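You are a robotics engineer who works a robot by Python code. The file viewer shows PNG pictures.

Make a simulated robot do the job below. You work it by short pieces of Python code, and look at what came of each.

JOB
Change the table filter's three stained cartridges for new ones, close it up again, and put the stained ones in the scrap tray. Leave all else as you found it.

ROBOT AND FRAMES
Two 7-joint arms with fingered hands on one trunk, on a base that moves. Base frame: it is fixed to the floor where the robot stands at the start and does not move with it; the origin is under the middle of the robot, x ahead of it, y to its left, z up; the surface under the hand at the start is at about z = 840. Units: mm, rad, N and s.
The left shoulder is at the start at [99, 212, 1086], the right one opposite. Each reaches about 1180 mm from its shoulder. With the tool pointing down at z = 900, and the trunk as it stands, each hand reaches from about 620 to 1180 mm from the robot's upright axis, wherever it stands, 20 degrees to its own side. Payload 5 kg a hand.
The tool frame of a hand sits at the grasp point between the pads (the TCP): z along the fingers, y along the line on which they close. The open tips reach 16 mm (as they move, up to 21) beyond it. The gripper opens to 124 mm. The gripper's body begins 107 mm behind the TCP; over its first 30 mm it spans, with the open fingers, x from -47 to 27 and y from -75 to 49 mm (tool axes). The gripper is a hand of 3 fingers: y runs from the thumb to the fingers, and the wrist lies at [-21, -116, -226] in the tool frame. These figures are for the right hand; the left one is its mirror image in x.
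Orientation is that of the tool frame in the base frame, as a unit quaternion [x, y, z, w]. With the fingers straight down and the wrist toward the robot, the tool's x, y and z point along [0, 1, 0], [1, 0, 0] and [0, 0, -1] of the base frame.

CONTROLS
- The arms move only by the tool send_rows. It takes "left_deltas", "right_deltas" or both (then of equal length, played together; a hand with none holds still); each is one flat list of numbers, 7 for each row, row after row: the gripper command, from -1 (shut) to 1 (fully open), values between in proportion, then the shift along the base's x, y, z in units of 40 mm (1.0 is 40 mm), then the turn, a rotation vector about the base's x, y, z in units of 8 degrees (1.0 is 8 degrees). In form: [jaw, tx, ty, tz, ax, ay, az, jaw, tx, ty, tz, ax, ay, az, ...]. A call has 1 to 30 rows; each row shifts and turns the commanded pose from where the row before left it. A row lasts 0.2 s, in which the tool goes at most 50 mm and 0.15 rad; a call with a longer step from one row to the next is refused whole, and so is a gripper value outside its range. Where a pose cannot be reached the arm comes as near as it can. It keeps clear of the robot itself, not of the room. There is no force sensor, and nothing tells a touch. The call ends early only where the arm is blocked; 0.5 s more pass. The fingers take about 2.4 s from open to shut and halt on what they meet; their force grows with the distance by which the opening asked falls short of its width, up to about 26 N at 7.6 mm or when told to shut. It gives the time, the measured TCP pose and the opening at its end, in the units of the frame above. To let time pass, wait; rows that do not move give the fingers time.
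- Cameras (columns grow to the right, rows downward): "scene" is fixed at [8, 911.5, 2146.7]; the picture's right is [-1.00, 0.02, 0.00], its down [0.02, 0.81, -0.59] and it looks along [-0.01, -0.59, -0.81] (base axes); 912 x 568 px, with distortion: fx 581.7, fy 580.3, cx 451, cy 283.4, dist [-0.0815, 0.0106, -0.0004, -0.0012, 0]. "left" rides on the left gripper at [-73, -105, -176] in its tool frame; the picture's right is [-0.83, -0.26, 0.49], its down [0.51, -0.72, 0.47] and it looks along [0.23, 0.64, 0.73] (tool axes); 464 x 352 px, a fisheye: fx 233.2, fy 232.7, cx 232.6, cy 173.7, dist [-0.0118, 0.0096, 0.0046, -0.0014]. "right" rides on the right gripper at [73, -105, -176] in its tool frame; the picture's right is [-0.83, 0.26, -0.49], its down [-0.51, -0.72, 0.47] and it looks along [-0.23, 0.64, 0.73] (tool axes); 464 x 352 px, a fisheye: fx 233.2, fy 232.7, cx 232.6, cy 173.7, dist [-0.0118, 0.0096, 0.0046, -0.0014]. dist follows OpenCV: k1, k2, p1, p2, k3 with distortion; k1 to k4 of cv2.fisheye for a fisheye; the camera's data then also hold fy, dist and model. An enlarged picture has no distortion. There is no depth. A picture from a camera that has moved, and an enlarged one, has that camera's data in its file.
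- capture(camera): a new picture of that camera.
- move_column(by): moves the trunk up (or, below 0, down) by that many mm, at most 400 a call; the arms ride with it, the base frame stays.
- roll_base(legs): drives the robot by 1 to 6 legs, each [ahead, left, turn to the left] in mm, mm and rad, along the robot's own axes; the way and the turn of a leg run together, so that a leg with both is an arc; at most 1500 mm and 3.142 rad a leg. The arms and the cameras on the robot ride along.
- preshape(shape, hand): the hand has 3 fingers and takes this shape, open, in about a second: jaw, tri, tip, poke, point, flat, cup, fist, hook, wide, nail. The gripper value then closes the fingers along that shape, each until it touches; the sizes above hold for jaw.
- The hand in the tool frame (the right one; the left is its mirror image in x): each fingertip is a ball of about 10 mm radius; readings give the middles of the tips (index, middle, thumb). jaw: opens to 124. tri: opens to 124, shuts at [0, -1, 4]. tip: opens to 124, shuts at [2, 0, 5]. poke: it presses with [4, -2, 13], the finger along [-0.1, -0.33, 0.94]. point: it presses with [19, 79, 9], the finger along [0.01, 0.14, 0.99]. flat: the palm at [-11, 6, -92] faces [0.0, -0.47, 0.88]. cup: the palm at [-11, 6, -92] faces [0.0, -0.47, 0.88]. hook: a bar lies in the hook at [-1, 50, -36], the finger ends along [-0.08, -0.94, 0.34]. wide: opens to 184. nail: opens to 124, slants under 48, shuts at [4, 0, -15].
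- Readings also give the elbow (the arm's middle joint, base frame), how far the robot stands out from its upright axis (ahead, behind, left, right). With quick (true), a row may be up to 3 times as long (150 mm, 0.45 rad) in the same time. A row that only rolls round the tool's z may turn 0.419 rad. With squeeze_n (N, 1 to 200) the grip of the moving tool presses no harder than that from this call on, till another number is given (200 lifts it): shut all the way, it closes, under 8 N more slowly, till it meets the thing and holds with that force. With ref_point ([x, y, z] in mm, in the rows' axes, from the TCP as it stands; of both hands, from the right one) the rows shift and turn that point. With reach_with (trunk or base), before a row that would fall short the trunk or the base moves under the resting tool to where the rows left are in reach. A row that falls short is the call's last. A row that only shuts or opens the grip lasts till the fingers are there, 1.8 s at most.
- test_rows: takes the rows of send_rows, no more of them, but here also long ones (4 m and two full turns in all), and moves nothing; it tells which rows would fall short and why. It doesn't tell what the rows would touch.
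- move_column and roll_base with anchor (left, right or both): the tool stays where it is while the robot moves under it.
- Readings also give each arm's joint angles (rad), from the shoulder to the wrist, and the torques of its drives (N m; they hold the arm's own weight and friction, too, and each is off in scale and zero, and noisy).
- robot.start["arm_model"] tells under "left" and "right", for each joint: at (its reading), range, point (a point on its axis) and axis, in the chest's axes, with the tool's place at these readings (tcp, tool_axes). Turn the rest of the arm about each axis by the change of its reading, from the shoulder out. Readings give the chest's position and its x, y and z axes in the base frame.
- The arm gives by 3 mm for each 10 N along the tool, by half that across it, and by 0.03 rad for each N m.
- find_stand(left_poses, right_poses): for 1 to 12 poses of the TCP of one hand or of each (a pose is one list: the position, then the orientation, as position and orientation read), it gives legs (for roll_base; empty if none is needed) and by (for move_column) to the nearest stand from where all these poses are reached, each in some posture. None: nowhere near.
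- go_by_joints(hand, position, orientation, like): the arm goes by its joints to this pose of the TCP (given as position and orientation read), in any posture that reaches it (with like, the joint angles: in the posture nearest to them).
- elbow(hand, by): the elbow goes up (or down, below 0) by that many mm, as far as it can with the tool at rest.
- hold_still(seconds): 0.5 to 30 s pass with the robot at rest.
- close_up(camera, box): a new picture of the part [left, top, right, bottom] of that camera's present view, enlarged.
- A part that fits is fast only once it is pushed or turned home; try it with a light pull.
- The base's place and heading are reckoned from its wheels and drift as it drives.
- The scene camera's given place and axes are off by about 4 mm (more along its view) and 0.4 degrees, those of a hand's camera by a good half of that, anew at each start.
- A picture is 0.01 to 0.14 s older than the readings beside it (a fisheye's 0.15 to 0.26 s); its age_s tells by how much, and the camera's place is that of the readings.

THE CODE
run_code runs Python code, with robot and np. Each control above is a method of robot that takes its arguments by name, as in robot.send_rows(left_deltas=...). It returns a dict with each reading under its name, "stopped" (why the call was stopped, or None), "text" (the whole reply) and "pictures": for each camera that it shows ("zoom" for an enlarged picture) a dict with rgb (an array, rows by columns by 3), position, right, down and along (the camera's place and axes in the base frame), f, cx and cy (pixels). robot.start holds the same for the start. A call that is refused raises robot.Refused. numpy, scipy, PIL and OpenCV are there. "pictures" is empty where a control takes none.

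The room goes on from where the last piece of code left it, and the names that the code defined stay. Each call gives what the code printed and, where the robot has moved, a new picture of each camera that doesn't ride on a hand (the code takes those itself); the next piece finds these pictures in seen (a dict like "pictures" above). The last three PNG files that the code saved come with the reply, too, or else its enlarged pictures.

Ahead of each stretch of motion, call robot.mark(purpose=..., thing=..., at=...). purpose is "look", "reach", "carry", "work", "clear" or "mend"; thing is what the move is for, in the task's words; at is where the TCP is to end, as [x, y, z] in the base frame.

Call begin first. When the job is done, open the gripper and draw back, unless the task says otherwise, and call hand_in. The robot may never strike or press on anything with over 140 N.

Request:
begin()

```text
The code runs in /workdir/runs/start0.
time_s: 0.0
left_position: [725.0, 131.7, 1183.1]
left_orientation: [0.707, 0.708, -0.001, -0.001]
left_finger_gap: 123.5
left_shape: jaw
left_fingertips: [[-8.6, 71.1, 3.9], [16.0, 70.3, 5.4], [0.3, -72.1, 2.8]]
left_joint angles: [2.204, 0.613, -0.819, 1.866, 1.133, -2.011, 0.955]
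left_joint torques: [36.93, -0.91, 13.0, -1.81, -1.05, 0.53, -0.24]
left_elbow: [501.5, 467.4, 1110.2]
right_position: [564.9, -402.9, 1185.4]
right_orientation: [0.707, 0.707, 0.0, 0.0]
right_finger_gap: 123.6
right_shape: jaw
right_fingertips: [[9.7, 71.4, 4.4], [-16.2, 72.5, 5.9], [-0.5, -71.9, 2.3]]
right_joint angles: [1.909, 1.185, -0.335, 2.096, -1.688, 2.007, -2.459]
right_joint torques: [25.16, 10.86, 9.91, -3.31, -0.39, -1.05, -0.03]
right_elbow: [292.3, -649.8, 1065.3]
trunk travel left (down, up): [-275.0, 288.0]
robot x, y, heading: [-0.5, 0.4, 0.002]
stands out: [821.0, 297.0, 559.0, 745.0]
chest position: [81.9, -0.7, 1098.4]
chest axes: [[0.8074, 0.0, -0.59], [0.0, 1.0, 0.0], [0.59, 0.0, 0.8074]]
at 0 s; pictures: scene
```

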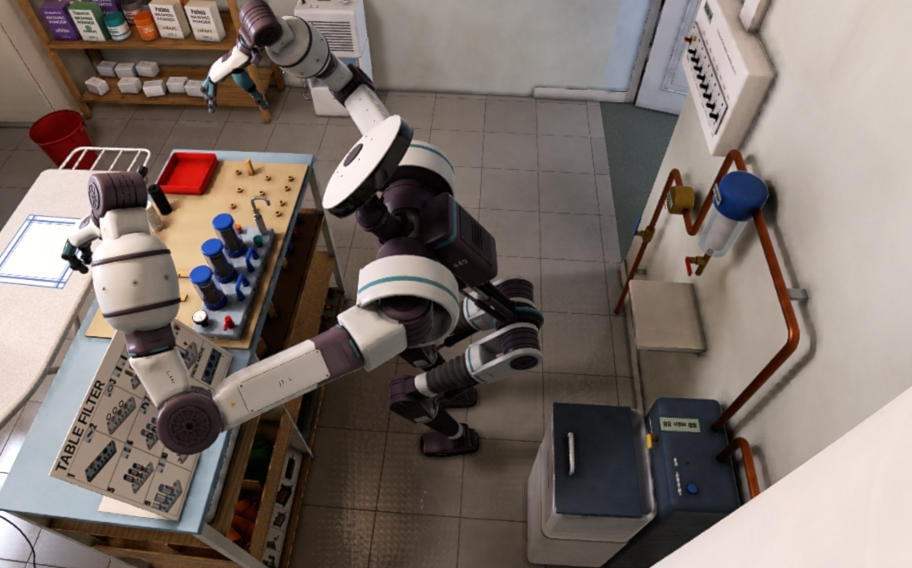

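```python
from PIL import Image
import json
def save(p,name): Image.fromarray(p['rgb']).save(name)
r=robot.close_up(camera='scene',box=[40,310,240,530]); print(r['text']); print(r['pictures']['zoom']['rgb'].shape); save(r['pictures']['zoom'],'a.png')
r=robot.close_up(camera='scene',box=[120,140,320,350]); save(r['pictures']['zoom'],'b.png')
r=robot.capture(camera='left'); L0=r['pictures']['left']
r=robot.capture(camera='right'); R0=r['pictures']['right']
Image.fromarray(np.hstack([L0['rgb'],R0['rgb']])).resize((1856,704)).save('c.png')
print({k:v for k,v in L0.items() if k!='rgb'})
print(robot.start['arm_model'])
```

```text
2.44 times; it has an f, cx and cy of its own
(572, 912, 3)
{'position': array([ 621. ,   58.5, 1357.8]), 'right': array([-0.2617, -0.8305, -0.4917]), 'down': array([-0.722 ,  0.5066, -0.4712]), 'along': array([ 0.6404,  0.2317, -0.7322]), 'f': 233.2, 'cx': 232.6, 'cy': 173.7, 'fy': 232.7, 'dist': array([-0.0118,  0.0096,  0.0046, -0.0014]), 'model': 'fisheye', 'age_s': 0.194}
{'left': {'at': [2.20365, 0.61244, -0.81786, 1.86558, 1.13272, -2.0101, 0.95522], 'range': [[-1.15192, 2.96706], [-0.40143, 2.56563], [-2.56563, 2.56563], [0.03491, 2.51327], [-2.86234, 2.86234], [-2.00713, 2.00713], [-3.00197, 3.00197]], 'point': [[20.0, 127.9, 0.0], [20.0, 211.7, 0.0], [114.7, 294.2, 69.5], [333.2, 465.3, 260.2], [319.2, 374.5, 373.4], [242.6, 152.8, 560.9], [295.3, 152.8, 545.0]], 'axis': [[0.0, -1.0, 0.0], [-0.5915, 0.0, 0.8063], [-0.6598, -0.5749, -0.484], [0.7486, -0.5595, -0.3559], [0.255, 0.7384, -0.6243], [-0.2367, -0.5784, -0.7807], [-0.957, -0.0001, 0.2902]], 'slides': [False, False, False, False, False, False, False], 'tcp': [469.1, 131.4, 447.1], 'tool_axes': [[-0.0004, 1.0, -0.0011], [0.8077, 0.001, 0.5896], [0.5896, -0.0006, -0.8077]]}, 'right':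 {'at': [1.90922, 1.18421, -0.33475, 2.09701, -1.68808, 2.00748, -2.45847], 'range': [[-1.15192, 2.96706], [-0.40143, 2.56563], [-2.56563, 2.56563], [0.03491, 2.51327], [-2.86234, 2.86234], [-2.00713, 2.00713], [-3.00197, 3.00197]], 'point': [[20.0, -128.0, 0.0], [20.0, -211.7, 0.0], [71.0, -344.7, 18.0], [189.1, -650.4, 95.5], [171.2, -596.1, 229.6], [110.7, -424.2, 468.3], [163.3, -424.2, 452.4]], 'axis': [[0.0, -1.0, 0.0], [0.3321, 0.0, -0.9433], [0.3556, -0.9262, 0.1252], [-0.9343, -0.3561, 0.0194], [-0.2016, 0.5723, 0.7949], [-0.1827, 0.7754, -0.6045], [0.9572, 0.0001, -0.2893]], 'slides': [False, False, False, False, False, False, False], 'tcp': [337.3, -402.9, 354.7], 'tool_axes': [[-0.0001, 1.0, -0.0003], [0.8071, 0.0003, 0.5904], [0.5904, -0.0001, -0.8071]]}}
at 0 s; pictures: a.png, b.png, c.png
```

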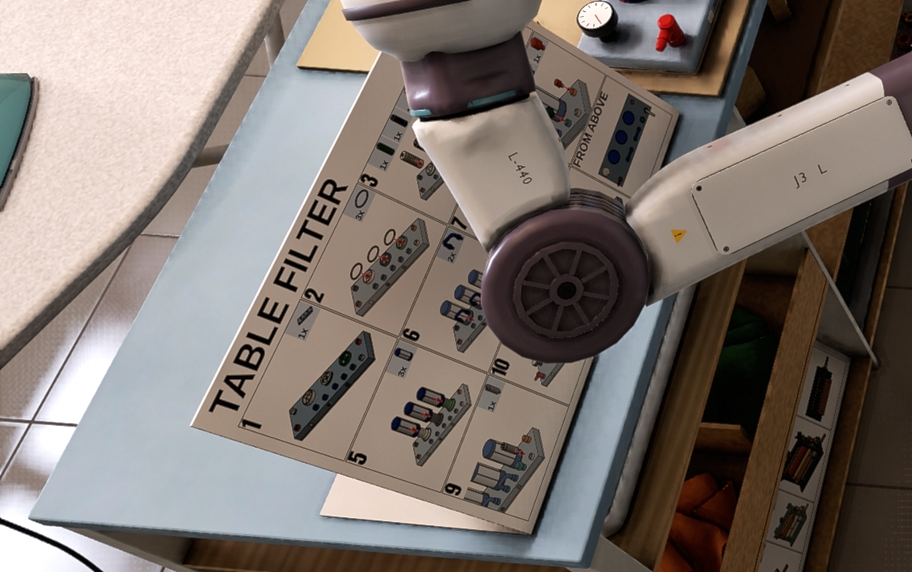

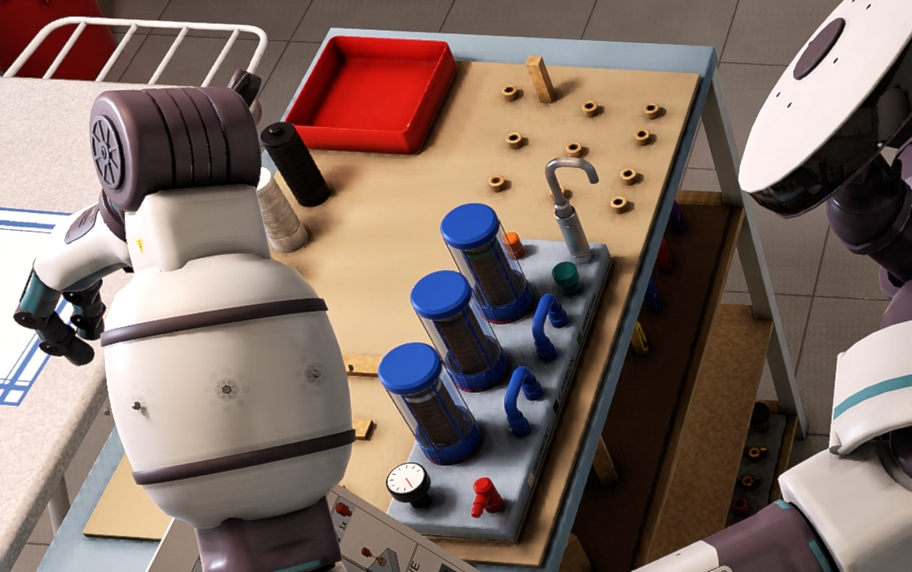

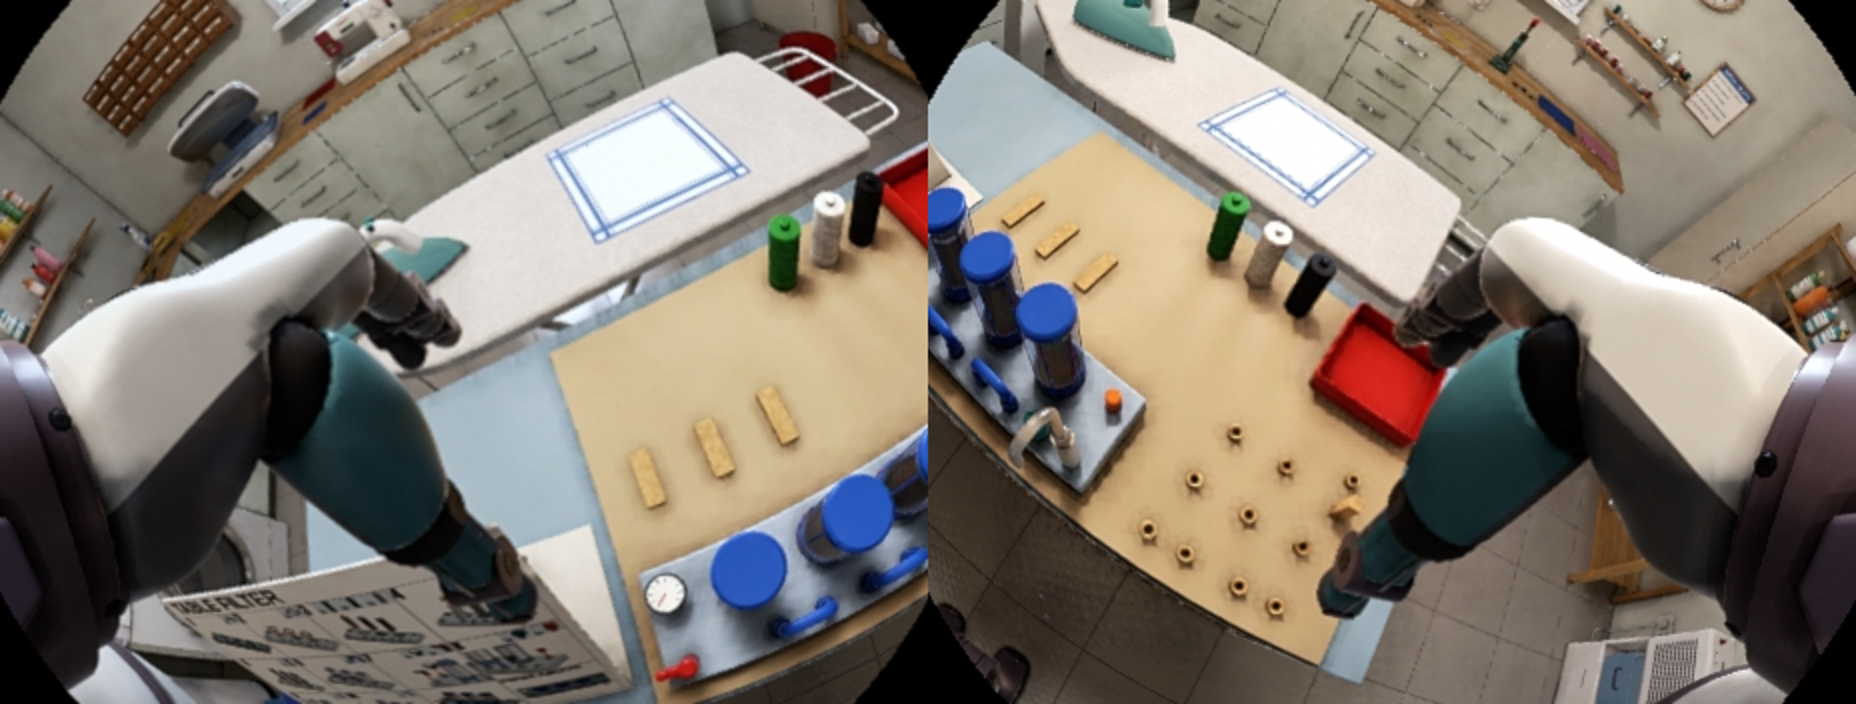

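```python
r=robot.close_up(camera='left',box=[80,270,330,352]); print(r['text']); save(r['pictures']['zoom'],'a.png')
r=robot.close_up(camera='scene',box=[180,195,290,345]); print(r['text']);save(r['pictures']['zoom'],'b.png')
r=robot.close_up(camera='right',box=[0,80,120,260]); print(r['text']);save(r['pictures']['zoom'],'c.png')
```

```text
1.24 times; it has an f, cx and cy of its own
3.73 times; it has an f, cx and cy of its own
1.52 times; it has an f, cx and cy of its own
at 0 s; pictures: a.png, b.png, c.png
```

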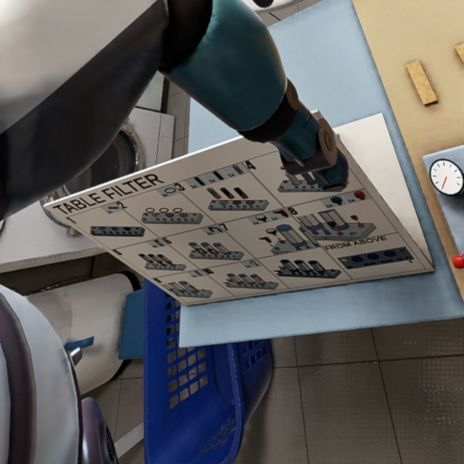

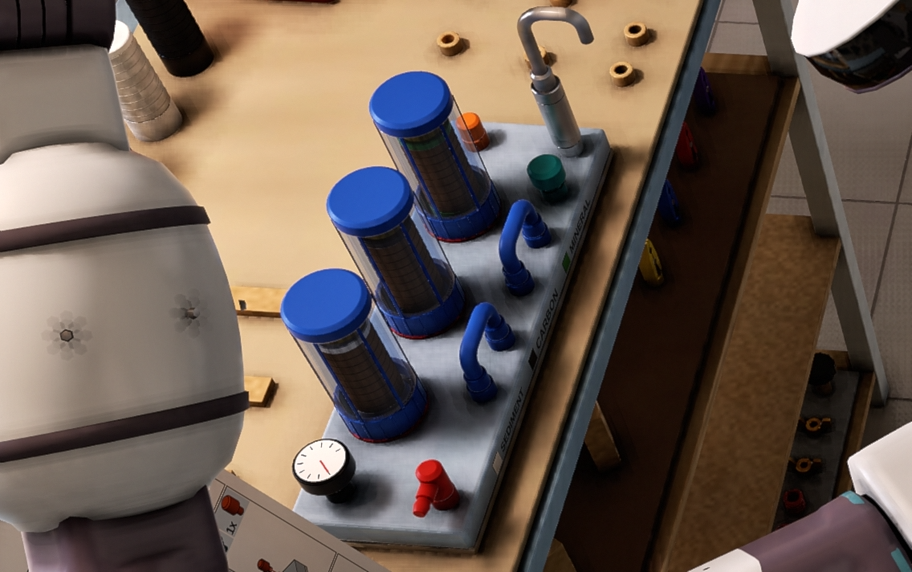

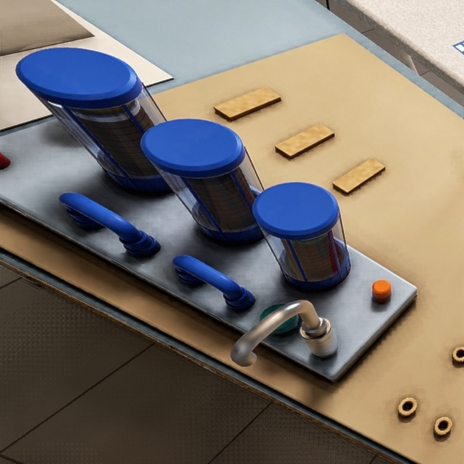

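```python
import cv2
def zoom(cam,box):
    r=robot.close_up(camera=cam,box=box); return r['pictures']['zoom']
ims=[]
for box in [[95,295,165,352],[150,290,220,345],[200,290,270,345],[230,305,300,352],[140,315,200,352],[185,315,245,352]]:
    z=zoom('left',box); ims.append(cv2.resize(z['rgb'],(696,696),interpolation=cv2.INTER_CUBIC))
Image.fromarray(np.vstack([np.hstack(ims[:3]),np.hstack(ims[3:])])).save('a.png')
z=zoom('scene',[50,400,200,510]); Image.fromarray(np.rot90(z['rgb'],-1)).resize((858,1368)).save('b.png')
z=zoom('scene',[100,315,240,400]); Image.fromarray(np.rot90(z['rgb'],-1)).resize((858,1368)).save('c.png')
```

```text
at 0 s; pictures: b.png, c.png
```

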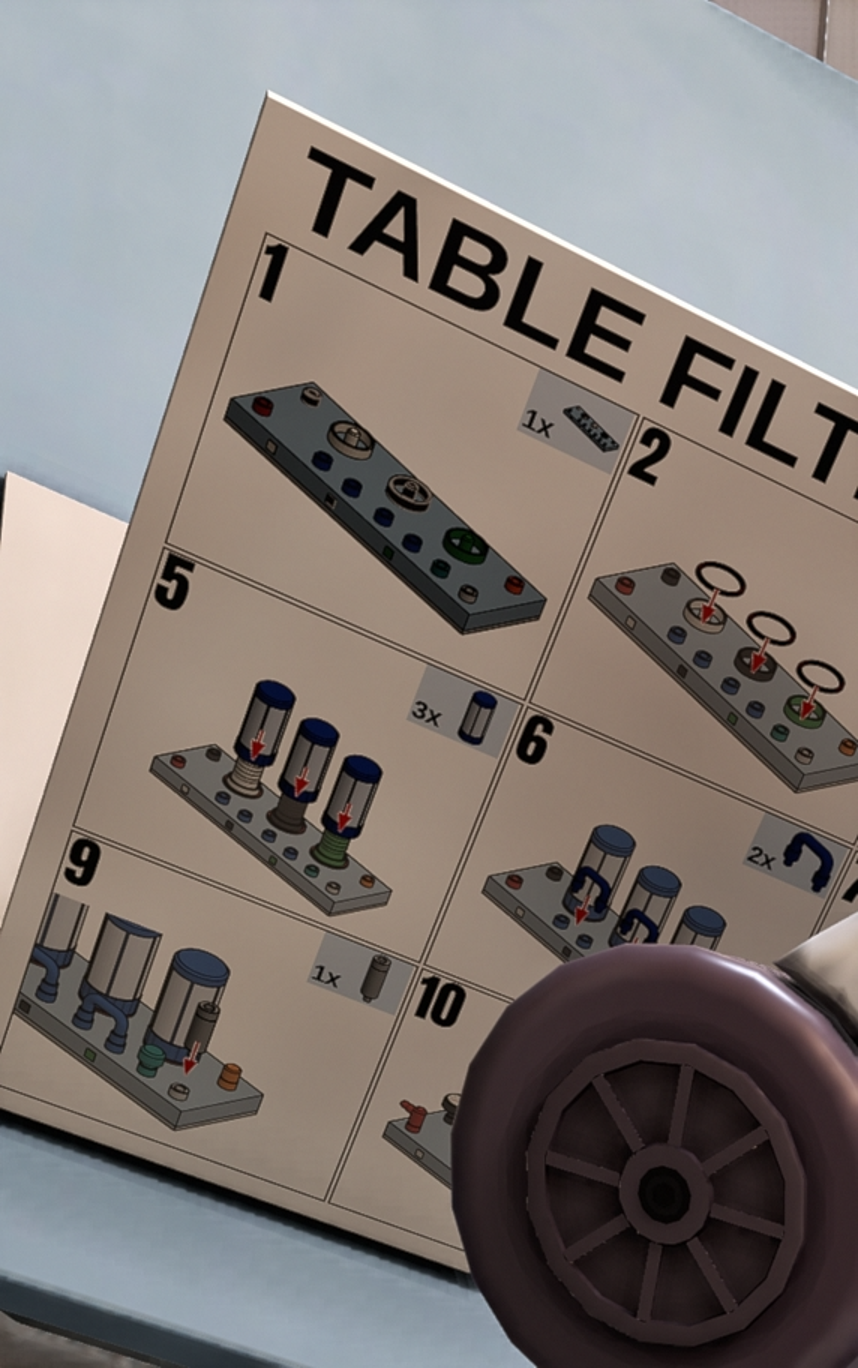

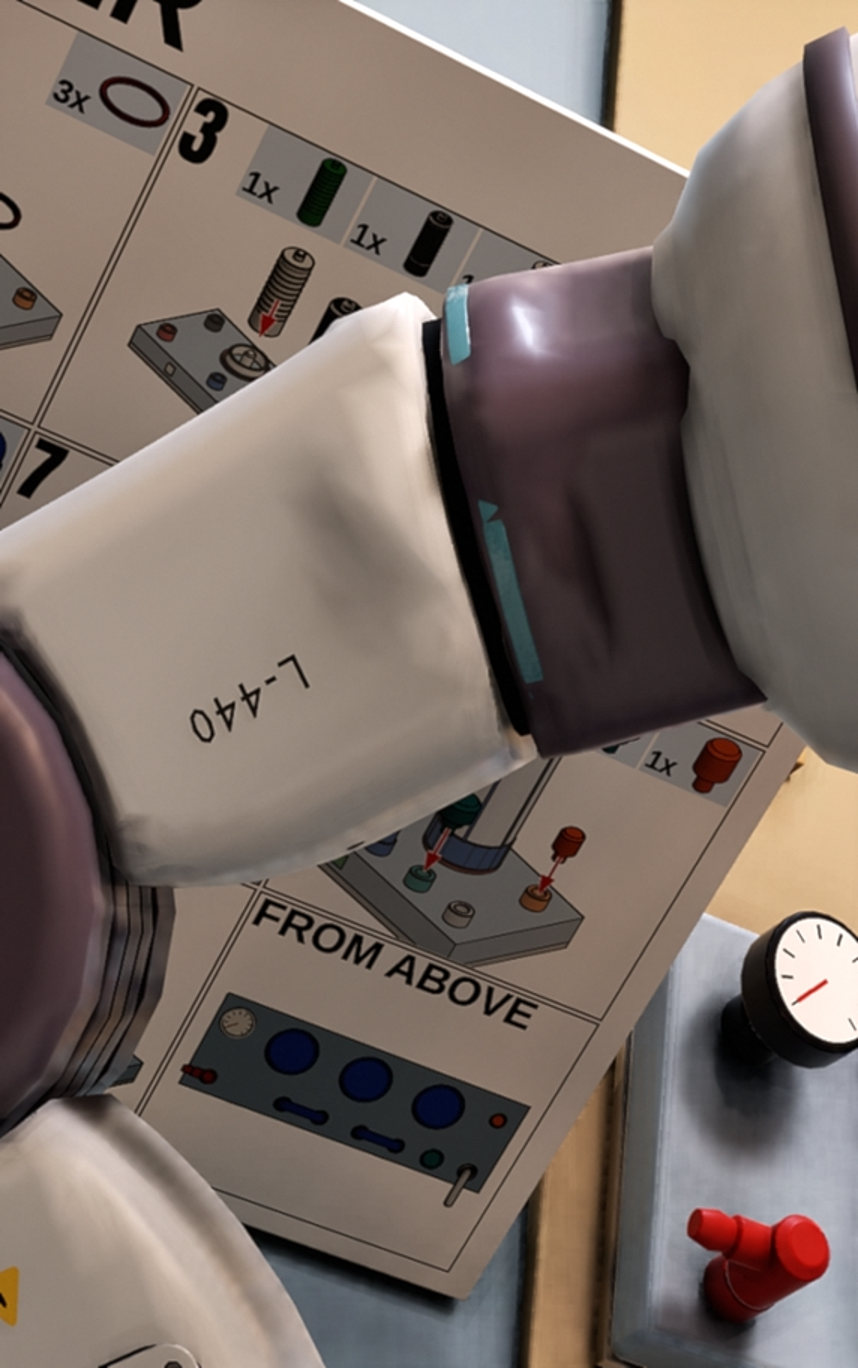

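View /workdir/runs/start0/a.png

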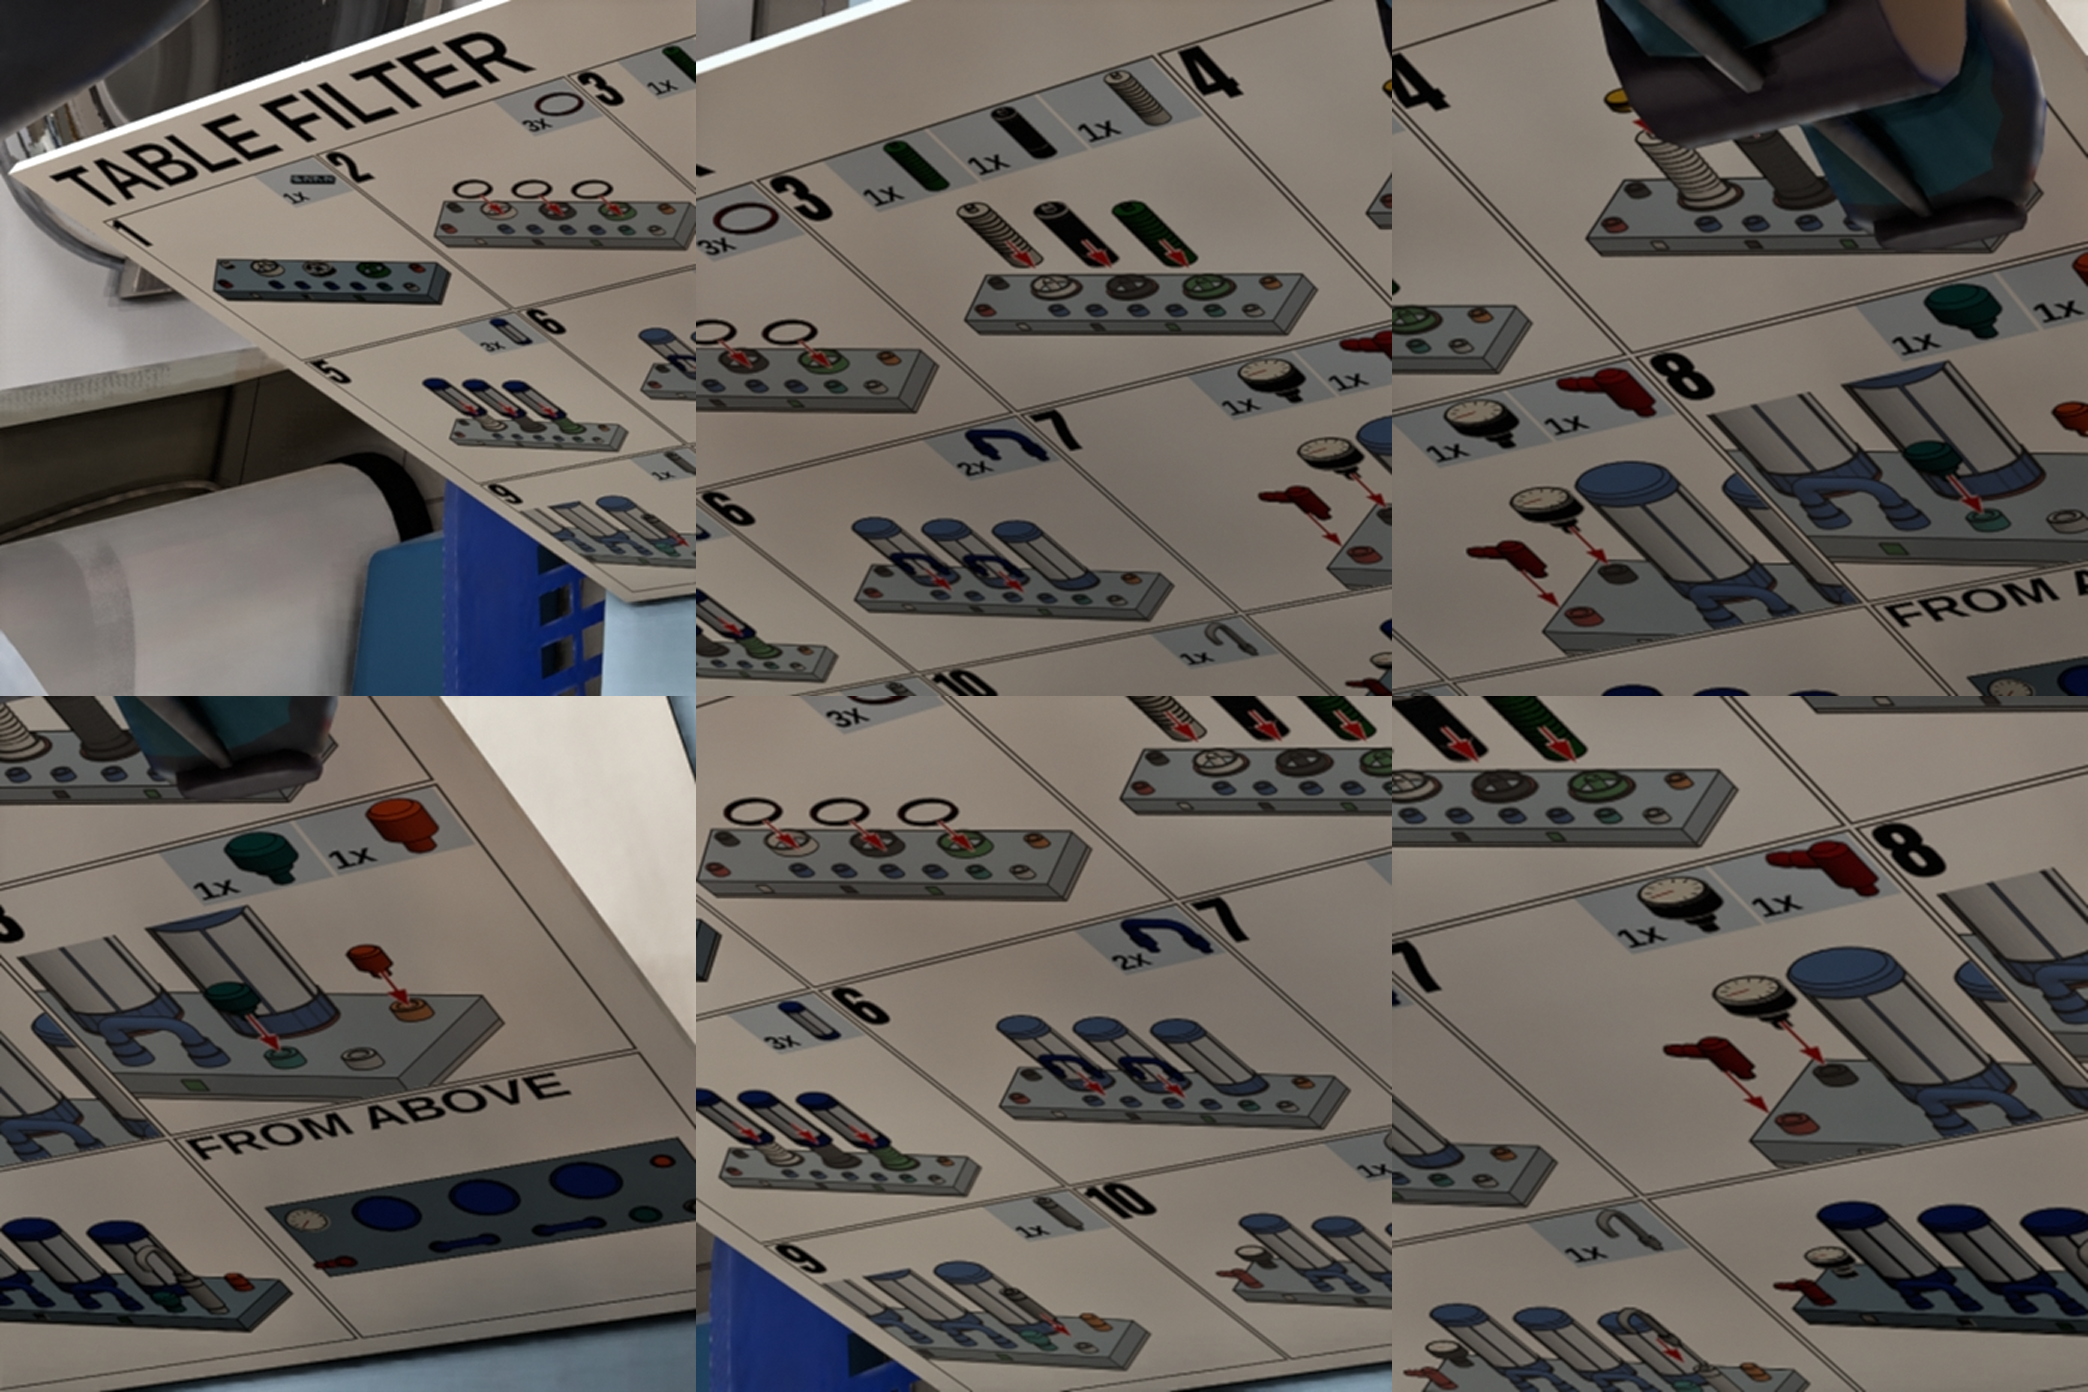

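```python
z=zoom('scene',[185,205,255,315]); Image.fromarray(z['rgb']).resize((1824,1144),Image.BICUBIC).save('a.png'); print(z['f'])
ims=[]
for cam,box in [('left',[345,245,415,315]),('left',[390,225,464,300]),('left',[375,80,450,155]),('right',[30,130,95,205]),('right',[5,105,70,180]),('right',[130,90,210,165])]:
    z=zoom(cam,box); ims.append(cv2.resize(z['rgb'],(696,696),interpolation=cv2.INTER_CUBIC))
Image.fromarray(np.vstack([np.hstack(ims[:3]),np.hstack(ims[3:])])).save('b.png')
z=zoom('left',[225,280,275,325]); Image.fromarray(z['rgb']).resize((928,928),Image.BICUBIC).save('c.png')
```

```text
2963.5
at 0 s; pictures: a.png, c.png
```

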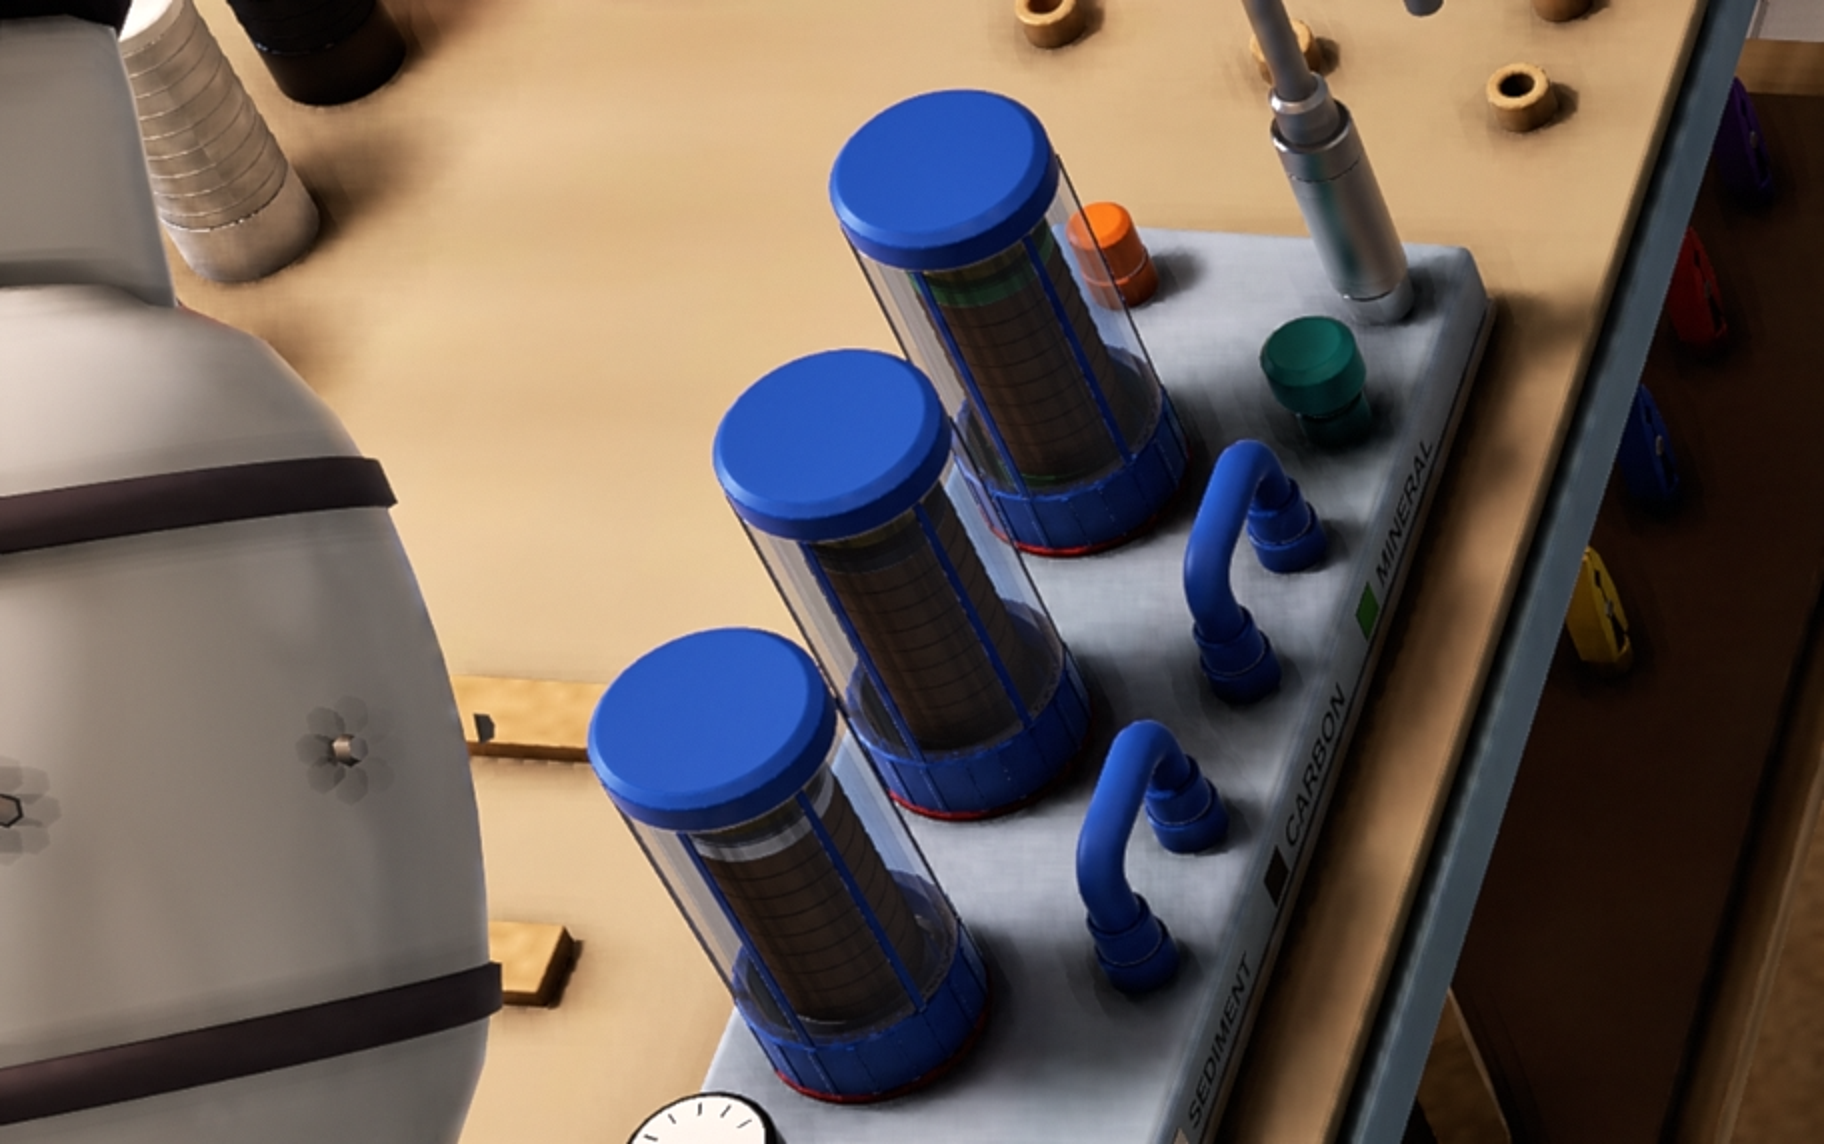

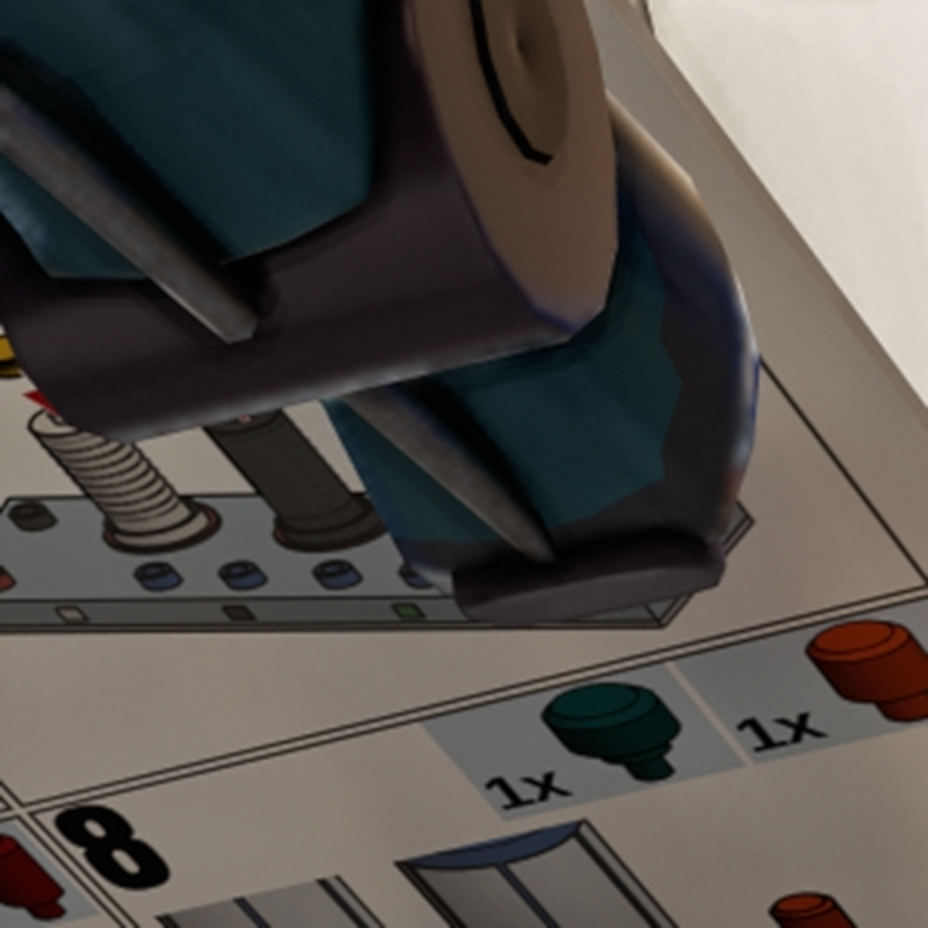

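View /workdir/runs/start0/b.png

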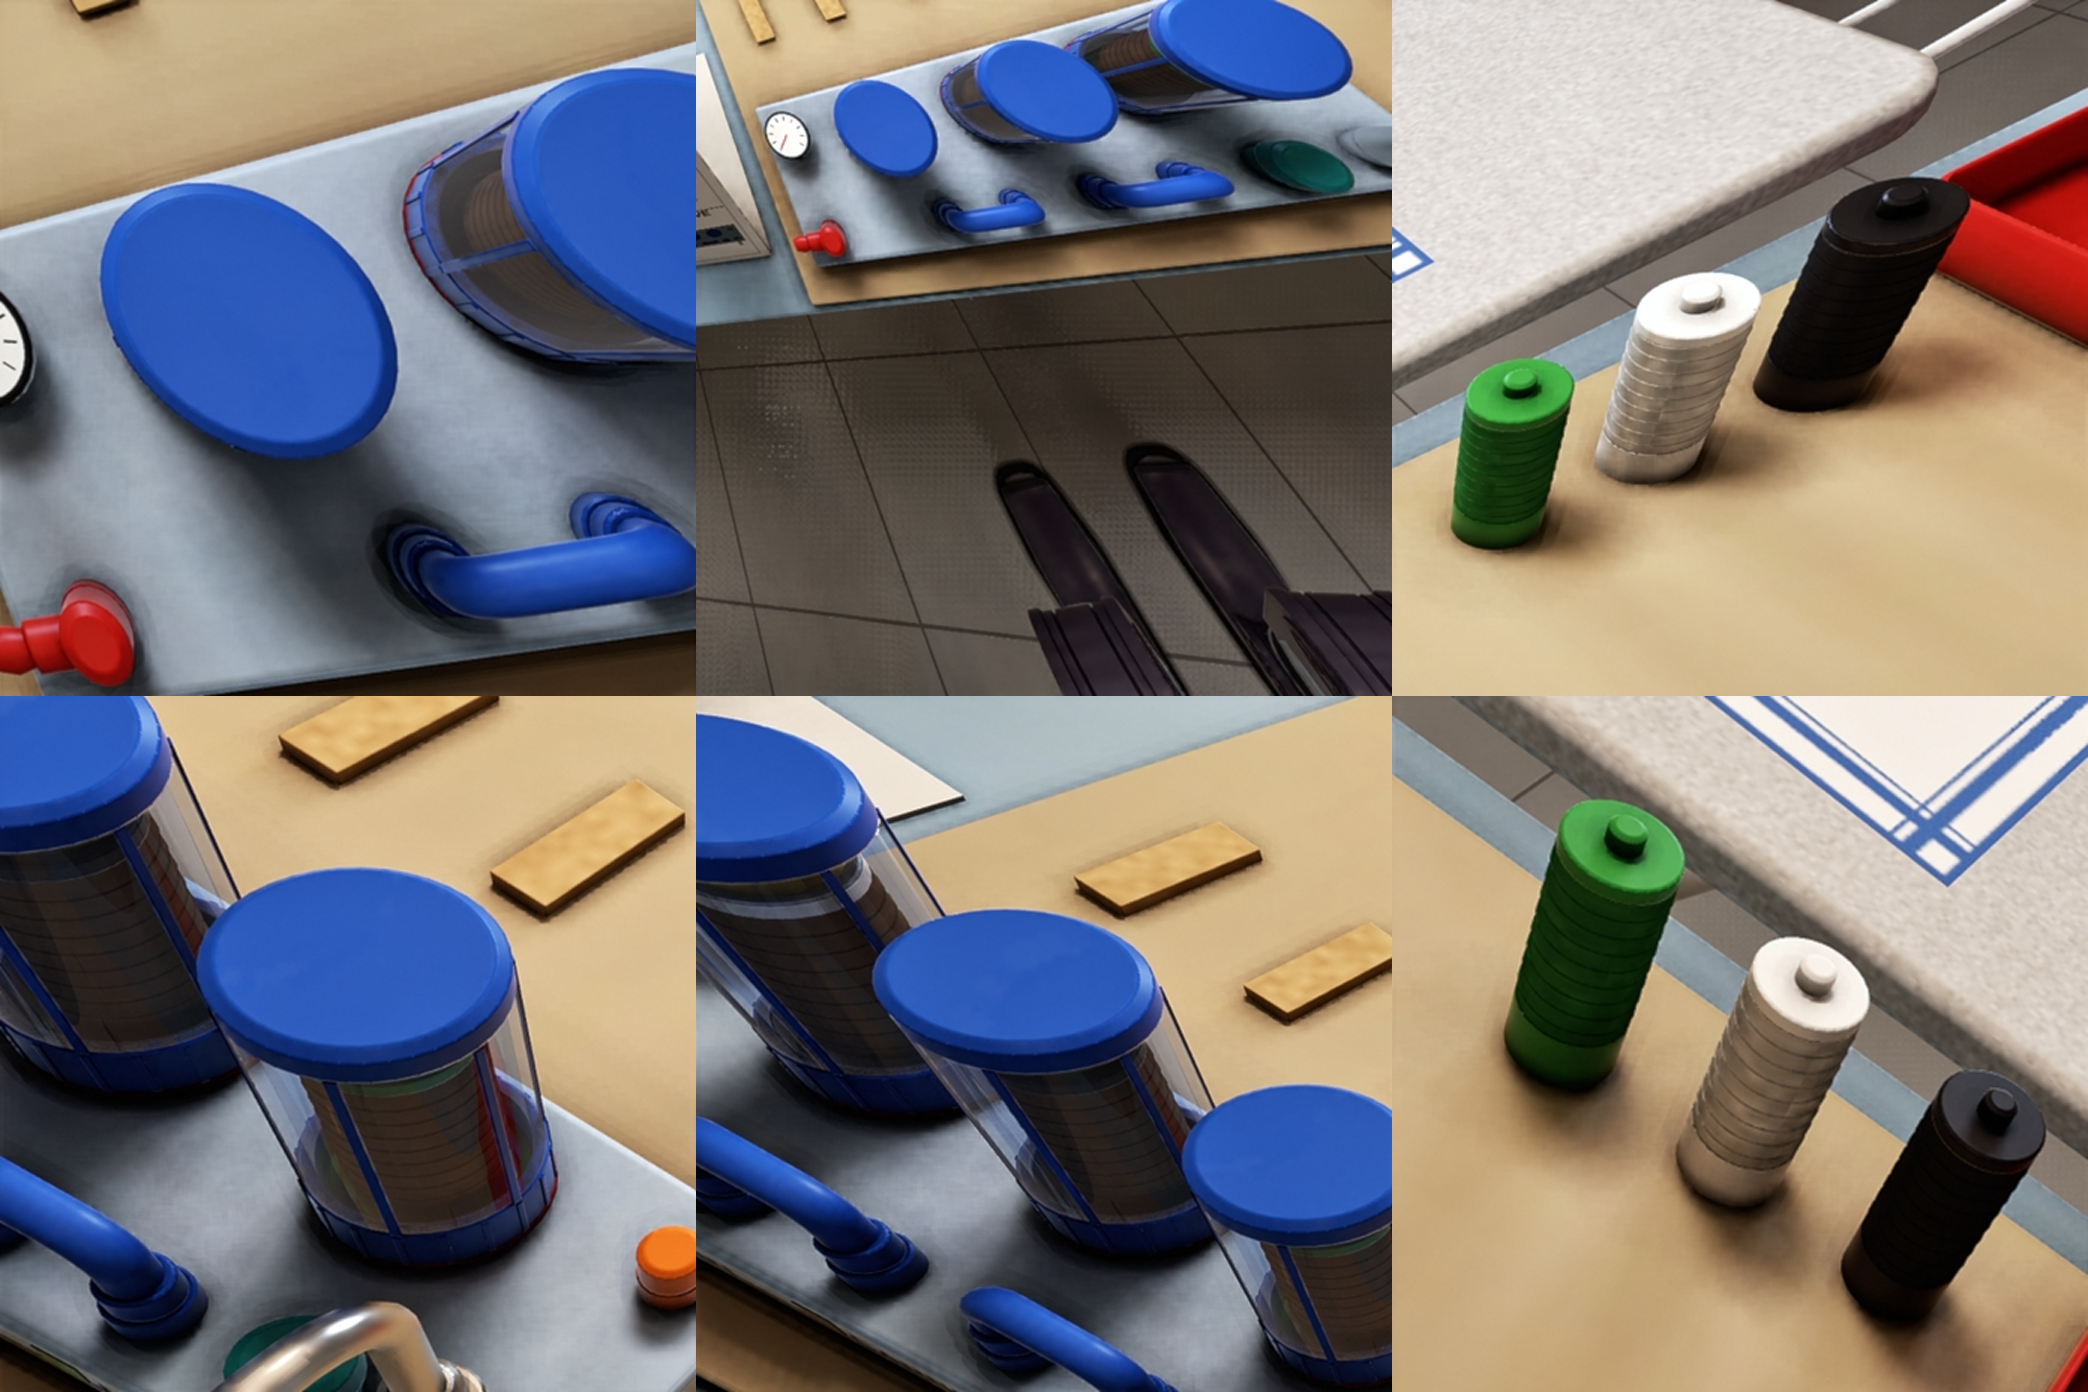

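```python
from scipy.spatial.transform import Rotation as Rot
from scipy.optimize import least_squares
import pickle
def cam_R(p): return np.array([p['right'],p['down'],p['along']],float)
def ray(p,u,v):
    fx=p['f']; fy=p.get('fy',fx)
    if p.get('model')=='fisheye':
        K=np.array([[fx,0,p['cx']],[0,fy,p['cy']],[0,0,1]])
        x=(u-p['cx'])/fx; y=(v-p['cy'])/fy; td=np.hypot(x,y); k=p['dist']; t=td
        for _ in range(20): t=td/(1+k[0]*t**2+k[1]*t**4+k[2]*t**6+k[3]*t**8)
        d=np.array([np.sin(t)*x/max(td,1e-9),np.sin(t)*y/max(td,1e-9),np.cos(t)])
    elif 'dist' in p and p['dist'] is not None and len(p['dist'])==5:
        K=np.array([[fx,0,p['cx']],[0,fy,p['cy']],[0,0,1]])
        x,y=cv2.undistortPoints(np.array([[[u,v]]],float),K,np.array(p['dist'],float))[0,0]; d=np.array([x,y,1])
    else: d=np.array([(u-p['cx'])/fx,(v-p['cy'])/fy,1])
    d=cam_R(p).T@d; return d/np.linalg.norm(d)
def proj(p,P):
    P=np.atleast_2d(np.array(P,float)); c=(P-p['position'])@cam_R(p).T
    fx=p['f']; fy=p.get('fy',fx)
    if p.get('model')=='fisheye':
        r=np.hypot(c[:,0],c[:,1]); t=np.arctan2(r,c[:,2]); k=p['dist']
        td=t*(1+k[0]*t**2+k[1]*t**4+k[2]*t**6+k[3]*t**8); x=td*c[:,0]/r; y=td*c[:,1]/r
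    else:
        x=c[:,0]/c[:,2]; y=c[:,1]/c[:,2]
        if 'dist' in p and p['dist'] is not None and len(p['dist'])==5:
            k1,k2,p1,p2,k3=p['dist']; r2=x*x+y*y; g=1+k1*r2+k2*r2**2+k3*r2**3
            x,y=x*g+2*p1*x*y+p2*(r2+2*x*x), y*g+p1*(r2+2*y*y)+2*p2*x*y
    return np.stack([p['cx']+fx*x,p['cy']+fy*y],1)
def hit(p,u,v,z):
    d=ray(p,u,v); return p['position']+d*(z-p['position'][2])/d[2]
def tri(obs):
    A=np.zeros((3,3)); b=np.zeros(3)
    for p,u,v in obs:
        d=ray(p,u,v); M=np.eye(3)-np.outer(d,d); A+=M; b+=M@p['position']
    X=np.linalg.solve(A,b)
    return X,[round(float(np.linalg.norm(np.cross(X-p['position'],ray(p,u,v)))),2) for p,u,v in obs]
np.set_printoptions(precision=2,suppress=True,linewidth=160)
S0=robot.capture(camera='scene')['pictures']['scene']
print({k:v for k,v in S0.items() if k!='rgb'}); print({k:v for k,v in z.items() if k!='rgb'})
# rough
Lc=lambda u,v:(L0,u/2-0.25,v/2-0.25); Rc=lambda u,v:(R0,(u-928)/2-0.25,v/2-0.25)
print('bowl1',tri([Lc(749,569),Rc(946,207),(S0,201,274)]))
print('bowl2',tri([Lc(858,511),Rc(989,256),(S0,211,247)]))
print('bowl3',tri([Rc(1047,310),(S0,222,221)]))
print('green',tri([Lc(785,222),Rc(1235,201)]))
print('white',tri([Lc(829,199),Rc(1278,230)]))
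print('black',tri([Lc(869,178),Rc(1324,262)]))
print('bar1',tri([Lc(647,477),Rc(1023,210)]))
print('bar2',tri([Lc(714,447),Rc(1057,240)]))
print('bar3',tri([Lc(778,414),Rc(1096,272)]))
print('matcorner',tri([Lc(551,353),Rc(1108,133),(S0,86,335)]))
```

```text
{'position': array([   8. ,  911.5, 2146.7]), 'right': array([-1.  ,  0.02,  0.  ]), 'down': array([ 0.02,  0.81, -0.59]), 'along': array([-0.01, -0.59, -0.81]), 'f': 581.7, 'cx': 451.0, 'cy': 283.4, 'fy': 580.3, 'dist': array([-0.08,  0.01, -0.  , -0.  ,  0.  ]), 'model': 'radial', 'age_s': 0.047}
{'position': array([ 621. ,   58.5, 1357.8]), 'right': array([-0.26, -0.83, -0.49]), 'down': array([-0.72,  0.51, -0.47]), 'along': array([ 0.64,  0.23, -0.73]), 'f': 1648.5, 'cx': 85.0, 'cy': -813.1, 'age_s': 0.194}
bowl1 (array([ 621.11,   28.97, 1005.35]), [3.85, 7.89, 9.3])
bowl2 (array([ 612.21,  -58.92, 1005.22]), [2.79, 4.68, 6.55])
bowl3 (array([ 600.49, -148.49, 1009.73]), [6.16, 6.16])
green (array([ 884.37, -197.23,  961.58]), [0.63, 0.63])
white (array([ 878.61, -264.42,  961.5 ]), [0.31, 0.31])
black (array([ 873.31, -334.11,  960.04]), [1.19, 1.19])
bar1 (array([765.48,  73.72, 859.76]), [0.74, 0.74])
bar2 (array([757.03,  -5.69, 859.41]), [1.05, 1.05])
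bar3 (array([748.81, -85.26, 861.25]), [1.19, 1.19])
matcorner (array([976.69, 104.38, 849.9 ]), [5.61, 8.85, 9.9])
at 0 s; pictures: none, as the robot has not moved
```

```python
AM=robot.start['arm_model']
st=robot.start
print([k for k in st.keys()])
def fk(hand,q,chest_p,chest_ax):
    m=AM[hand]; R=np.eye(3); t=np.zeros(3); pts=[]; axs=[]
    for i in range(7):
        p=R@np.array(m['point'][i])+t; a=R@np.array(m['axis'][i]); a/=np.linalg.norm(a)
        pts.append(p); axs.append(a)
        Ri=Rot.from_rotvec(a*(q[i]-m['at'][i])).as_matrix()
        R=Ri@R; t=Ri@(t-p)+p
    C=np.array(chest_ax).T
    tcp=C@(R@np.array(m['tcp'])+t)+chest_p
    Rt=C@R@np.array(m['tool_axes']).T
    return tcp,Rt,np.array(pts)@C.T+chest_p,np.array(axs)@C.T
for h in ['left','right']:
    print(fk(h,st[h+'_joint angles'],np.array(st['chest position']),st['chest axes'])[:3])
R_DOWN=np.array([[0,1,0],[1,0,0],[0,0,-1]],float).T
def Rdown(yaw_deg): return Rot.from_euler('z',yaw_deg,degrees=True).as_matrix()@R_DOWN
def quat(R): return Rot.from_matrix(R).as_quat().tolist()
def pose(p,yaw): return list(map(float,p))+quat(Rdown(yaw))
B=[(621,29),(612,-59),(603,-148)]
for yl,yr in [(-6,-6),(-25,15)]:
    lp=[pose((x,y,z),yl) for x,y in B for z in (985,1140)]
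    rp=[pose((x,y,z),yr) for x,y in B for z in (955,1100)]+[pose((884,-197,940),yr),pose((873,-334,940),yr),pose((830,-480,930),yr)]
    print(robot.find_stand(left_poses=lp,right_poses=rp)['text'])
print('sheet TL',tri([Lc(163,601),(S0,52,475)]))
```

```text
['stopped', 'text', 'time_s', 'left_position', 'left_orientation', 'left_finger_gap', 'left_shape', 'left_fingertips', 'left_joint angles', 'left_joint torques', 'left_elbow', 'right_position', 'right_orientation', 'right_finger_gap', 'right_shape', 'right_fingertips', 'right_joint angles', 'right_joint torques', 'right_elbow', 'trunk travel left (down, up)', 'robot x, y, heading', 'stands out', 'chest position', 'chest axes', 'pictures', 'arm_model']
(array([ 724.23,  131.05, 1182.25]), array([[-0.,  1., -0.],
       [ 1.,  0.,  0.],
       [ 0., -0., -1.]]), array([[  98.05,  127.2 , 1086.6 ],
       [  98.05,  211.  , 1086.6 ],
       [ 215.47,  293.57, 1086.88],
       [ 504.31,  464.8 , 1112.01],
       [ 559.82,  373.91, 1211.56],
       [ 608.67,  152.01, 1407.9 ],
       [ 641.81,  152.1 , 1363.94]]))
(array([ 563.66, -404.09, 1185.75]), array([[ 0.,  1.,  0.],
       [ 1., -0.,  0.],
       [ 0.,  0., -1.]]), array([[  98.05, -128.7 , 1086.6 ],
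       [  98.05, -212.4 , 1086.6 ],
       [ 149.74, -345.44, 1071.06],
       [ 290.59, -651.25, 1063.99],
       [ 355.43, -597.08, 1182.79],
       [ 447.82, -425.4 , 1411.22],
       [ 480.89, -425.41, 1367.33]]))
legs: []
by: 0.0
legs: []
by: 0.0
sheet TL (array([ 748.04,  569.49, 1104.1 ]), [6.03, 6.03])
at 0 s; pictures: scene
```

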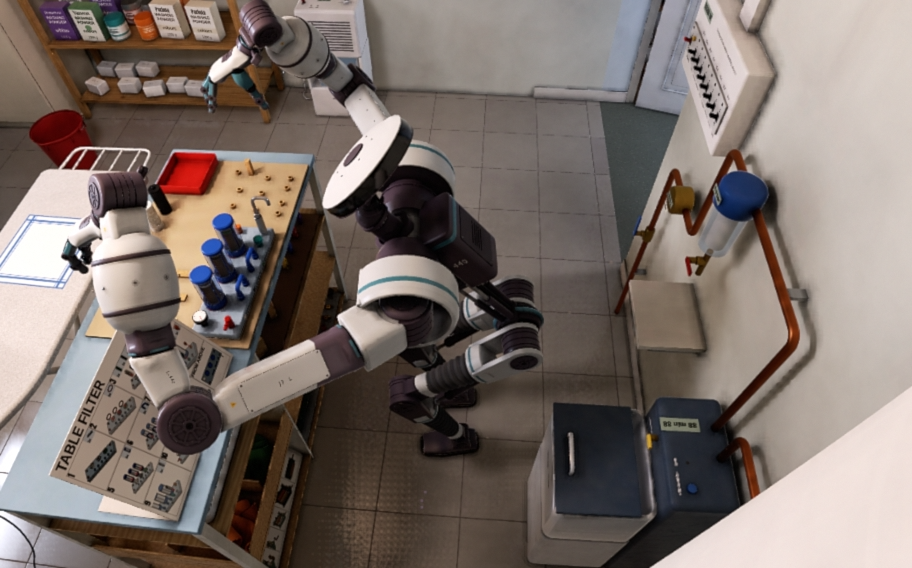

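```python
def ortho(p,z,x0,x1,y0,y1,s=2.0,grid=50):
    # picture up = +x, left = +y
    xs=np.arange(x1,x0,-1/s); ys=np.arange(y1,y0,-1/s)
    X,Y=np.meshgrid(xs,ys,indexing='ij')
    uv=proj(p,np.stack([X.ravel(),Y.ravel(),np.full(X.size,z)],1)).astype(np.float32)
    im=cv2.remap(p['rgb'],uv[:,0].reshape(X.shape),uv[:,1].reshape(X.shape),cv2.INTER_CUBIC)
    im=np.ascontiguousarray(im)
    if grid:
        ov=im.copy()
        for x in np.arange(np.ceil(x0/grid)*grid,x1,grid):
            r=int(round((x1-x)*s)); cv2.line(ov,(0,r),(im.shape[1],r),(0,255,255),1); cv2.putText(im,str(int(x)),(2,r-2),0,0.45,(255,0,255),1);cv2.putText(ov,str(int(x)),(2,r-2),0,0.45,(255,0,255),1)
        for y in np.arange(np.ceil(y0/grid)*grid,y1,grid):
            c=int(round((y1-y)*s)); cv2.line(ov,(c,0),(c,im.shape[0]),(0,255,255),1); cv2.putText(im,str(int(y)),(c+2,12),0,0.45,(255,0,255),1);cv2.putText(ov,str(int(y)),(c+2,12),0,0.45,(255,0,255),1)
        im=cv2.addWeighted(im,0.6,ov,0.4,0)
    return im
for nm,p in [('a',L0),('b',R0),('c',S0)]:
    Image.fromarray(ortho(p,852,420,1020,-650,250,1.6)).save(nm+'.png')
```

```text
at 0 s; pictures: a.png, b.png, c.png
```

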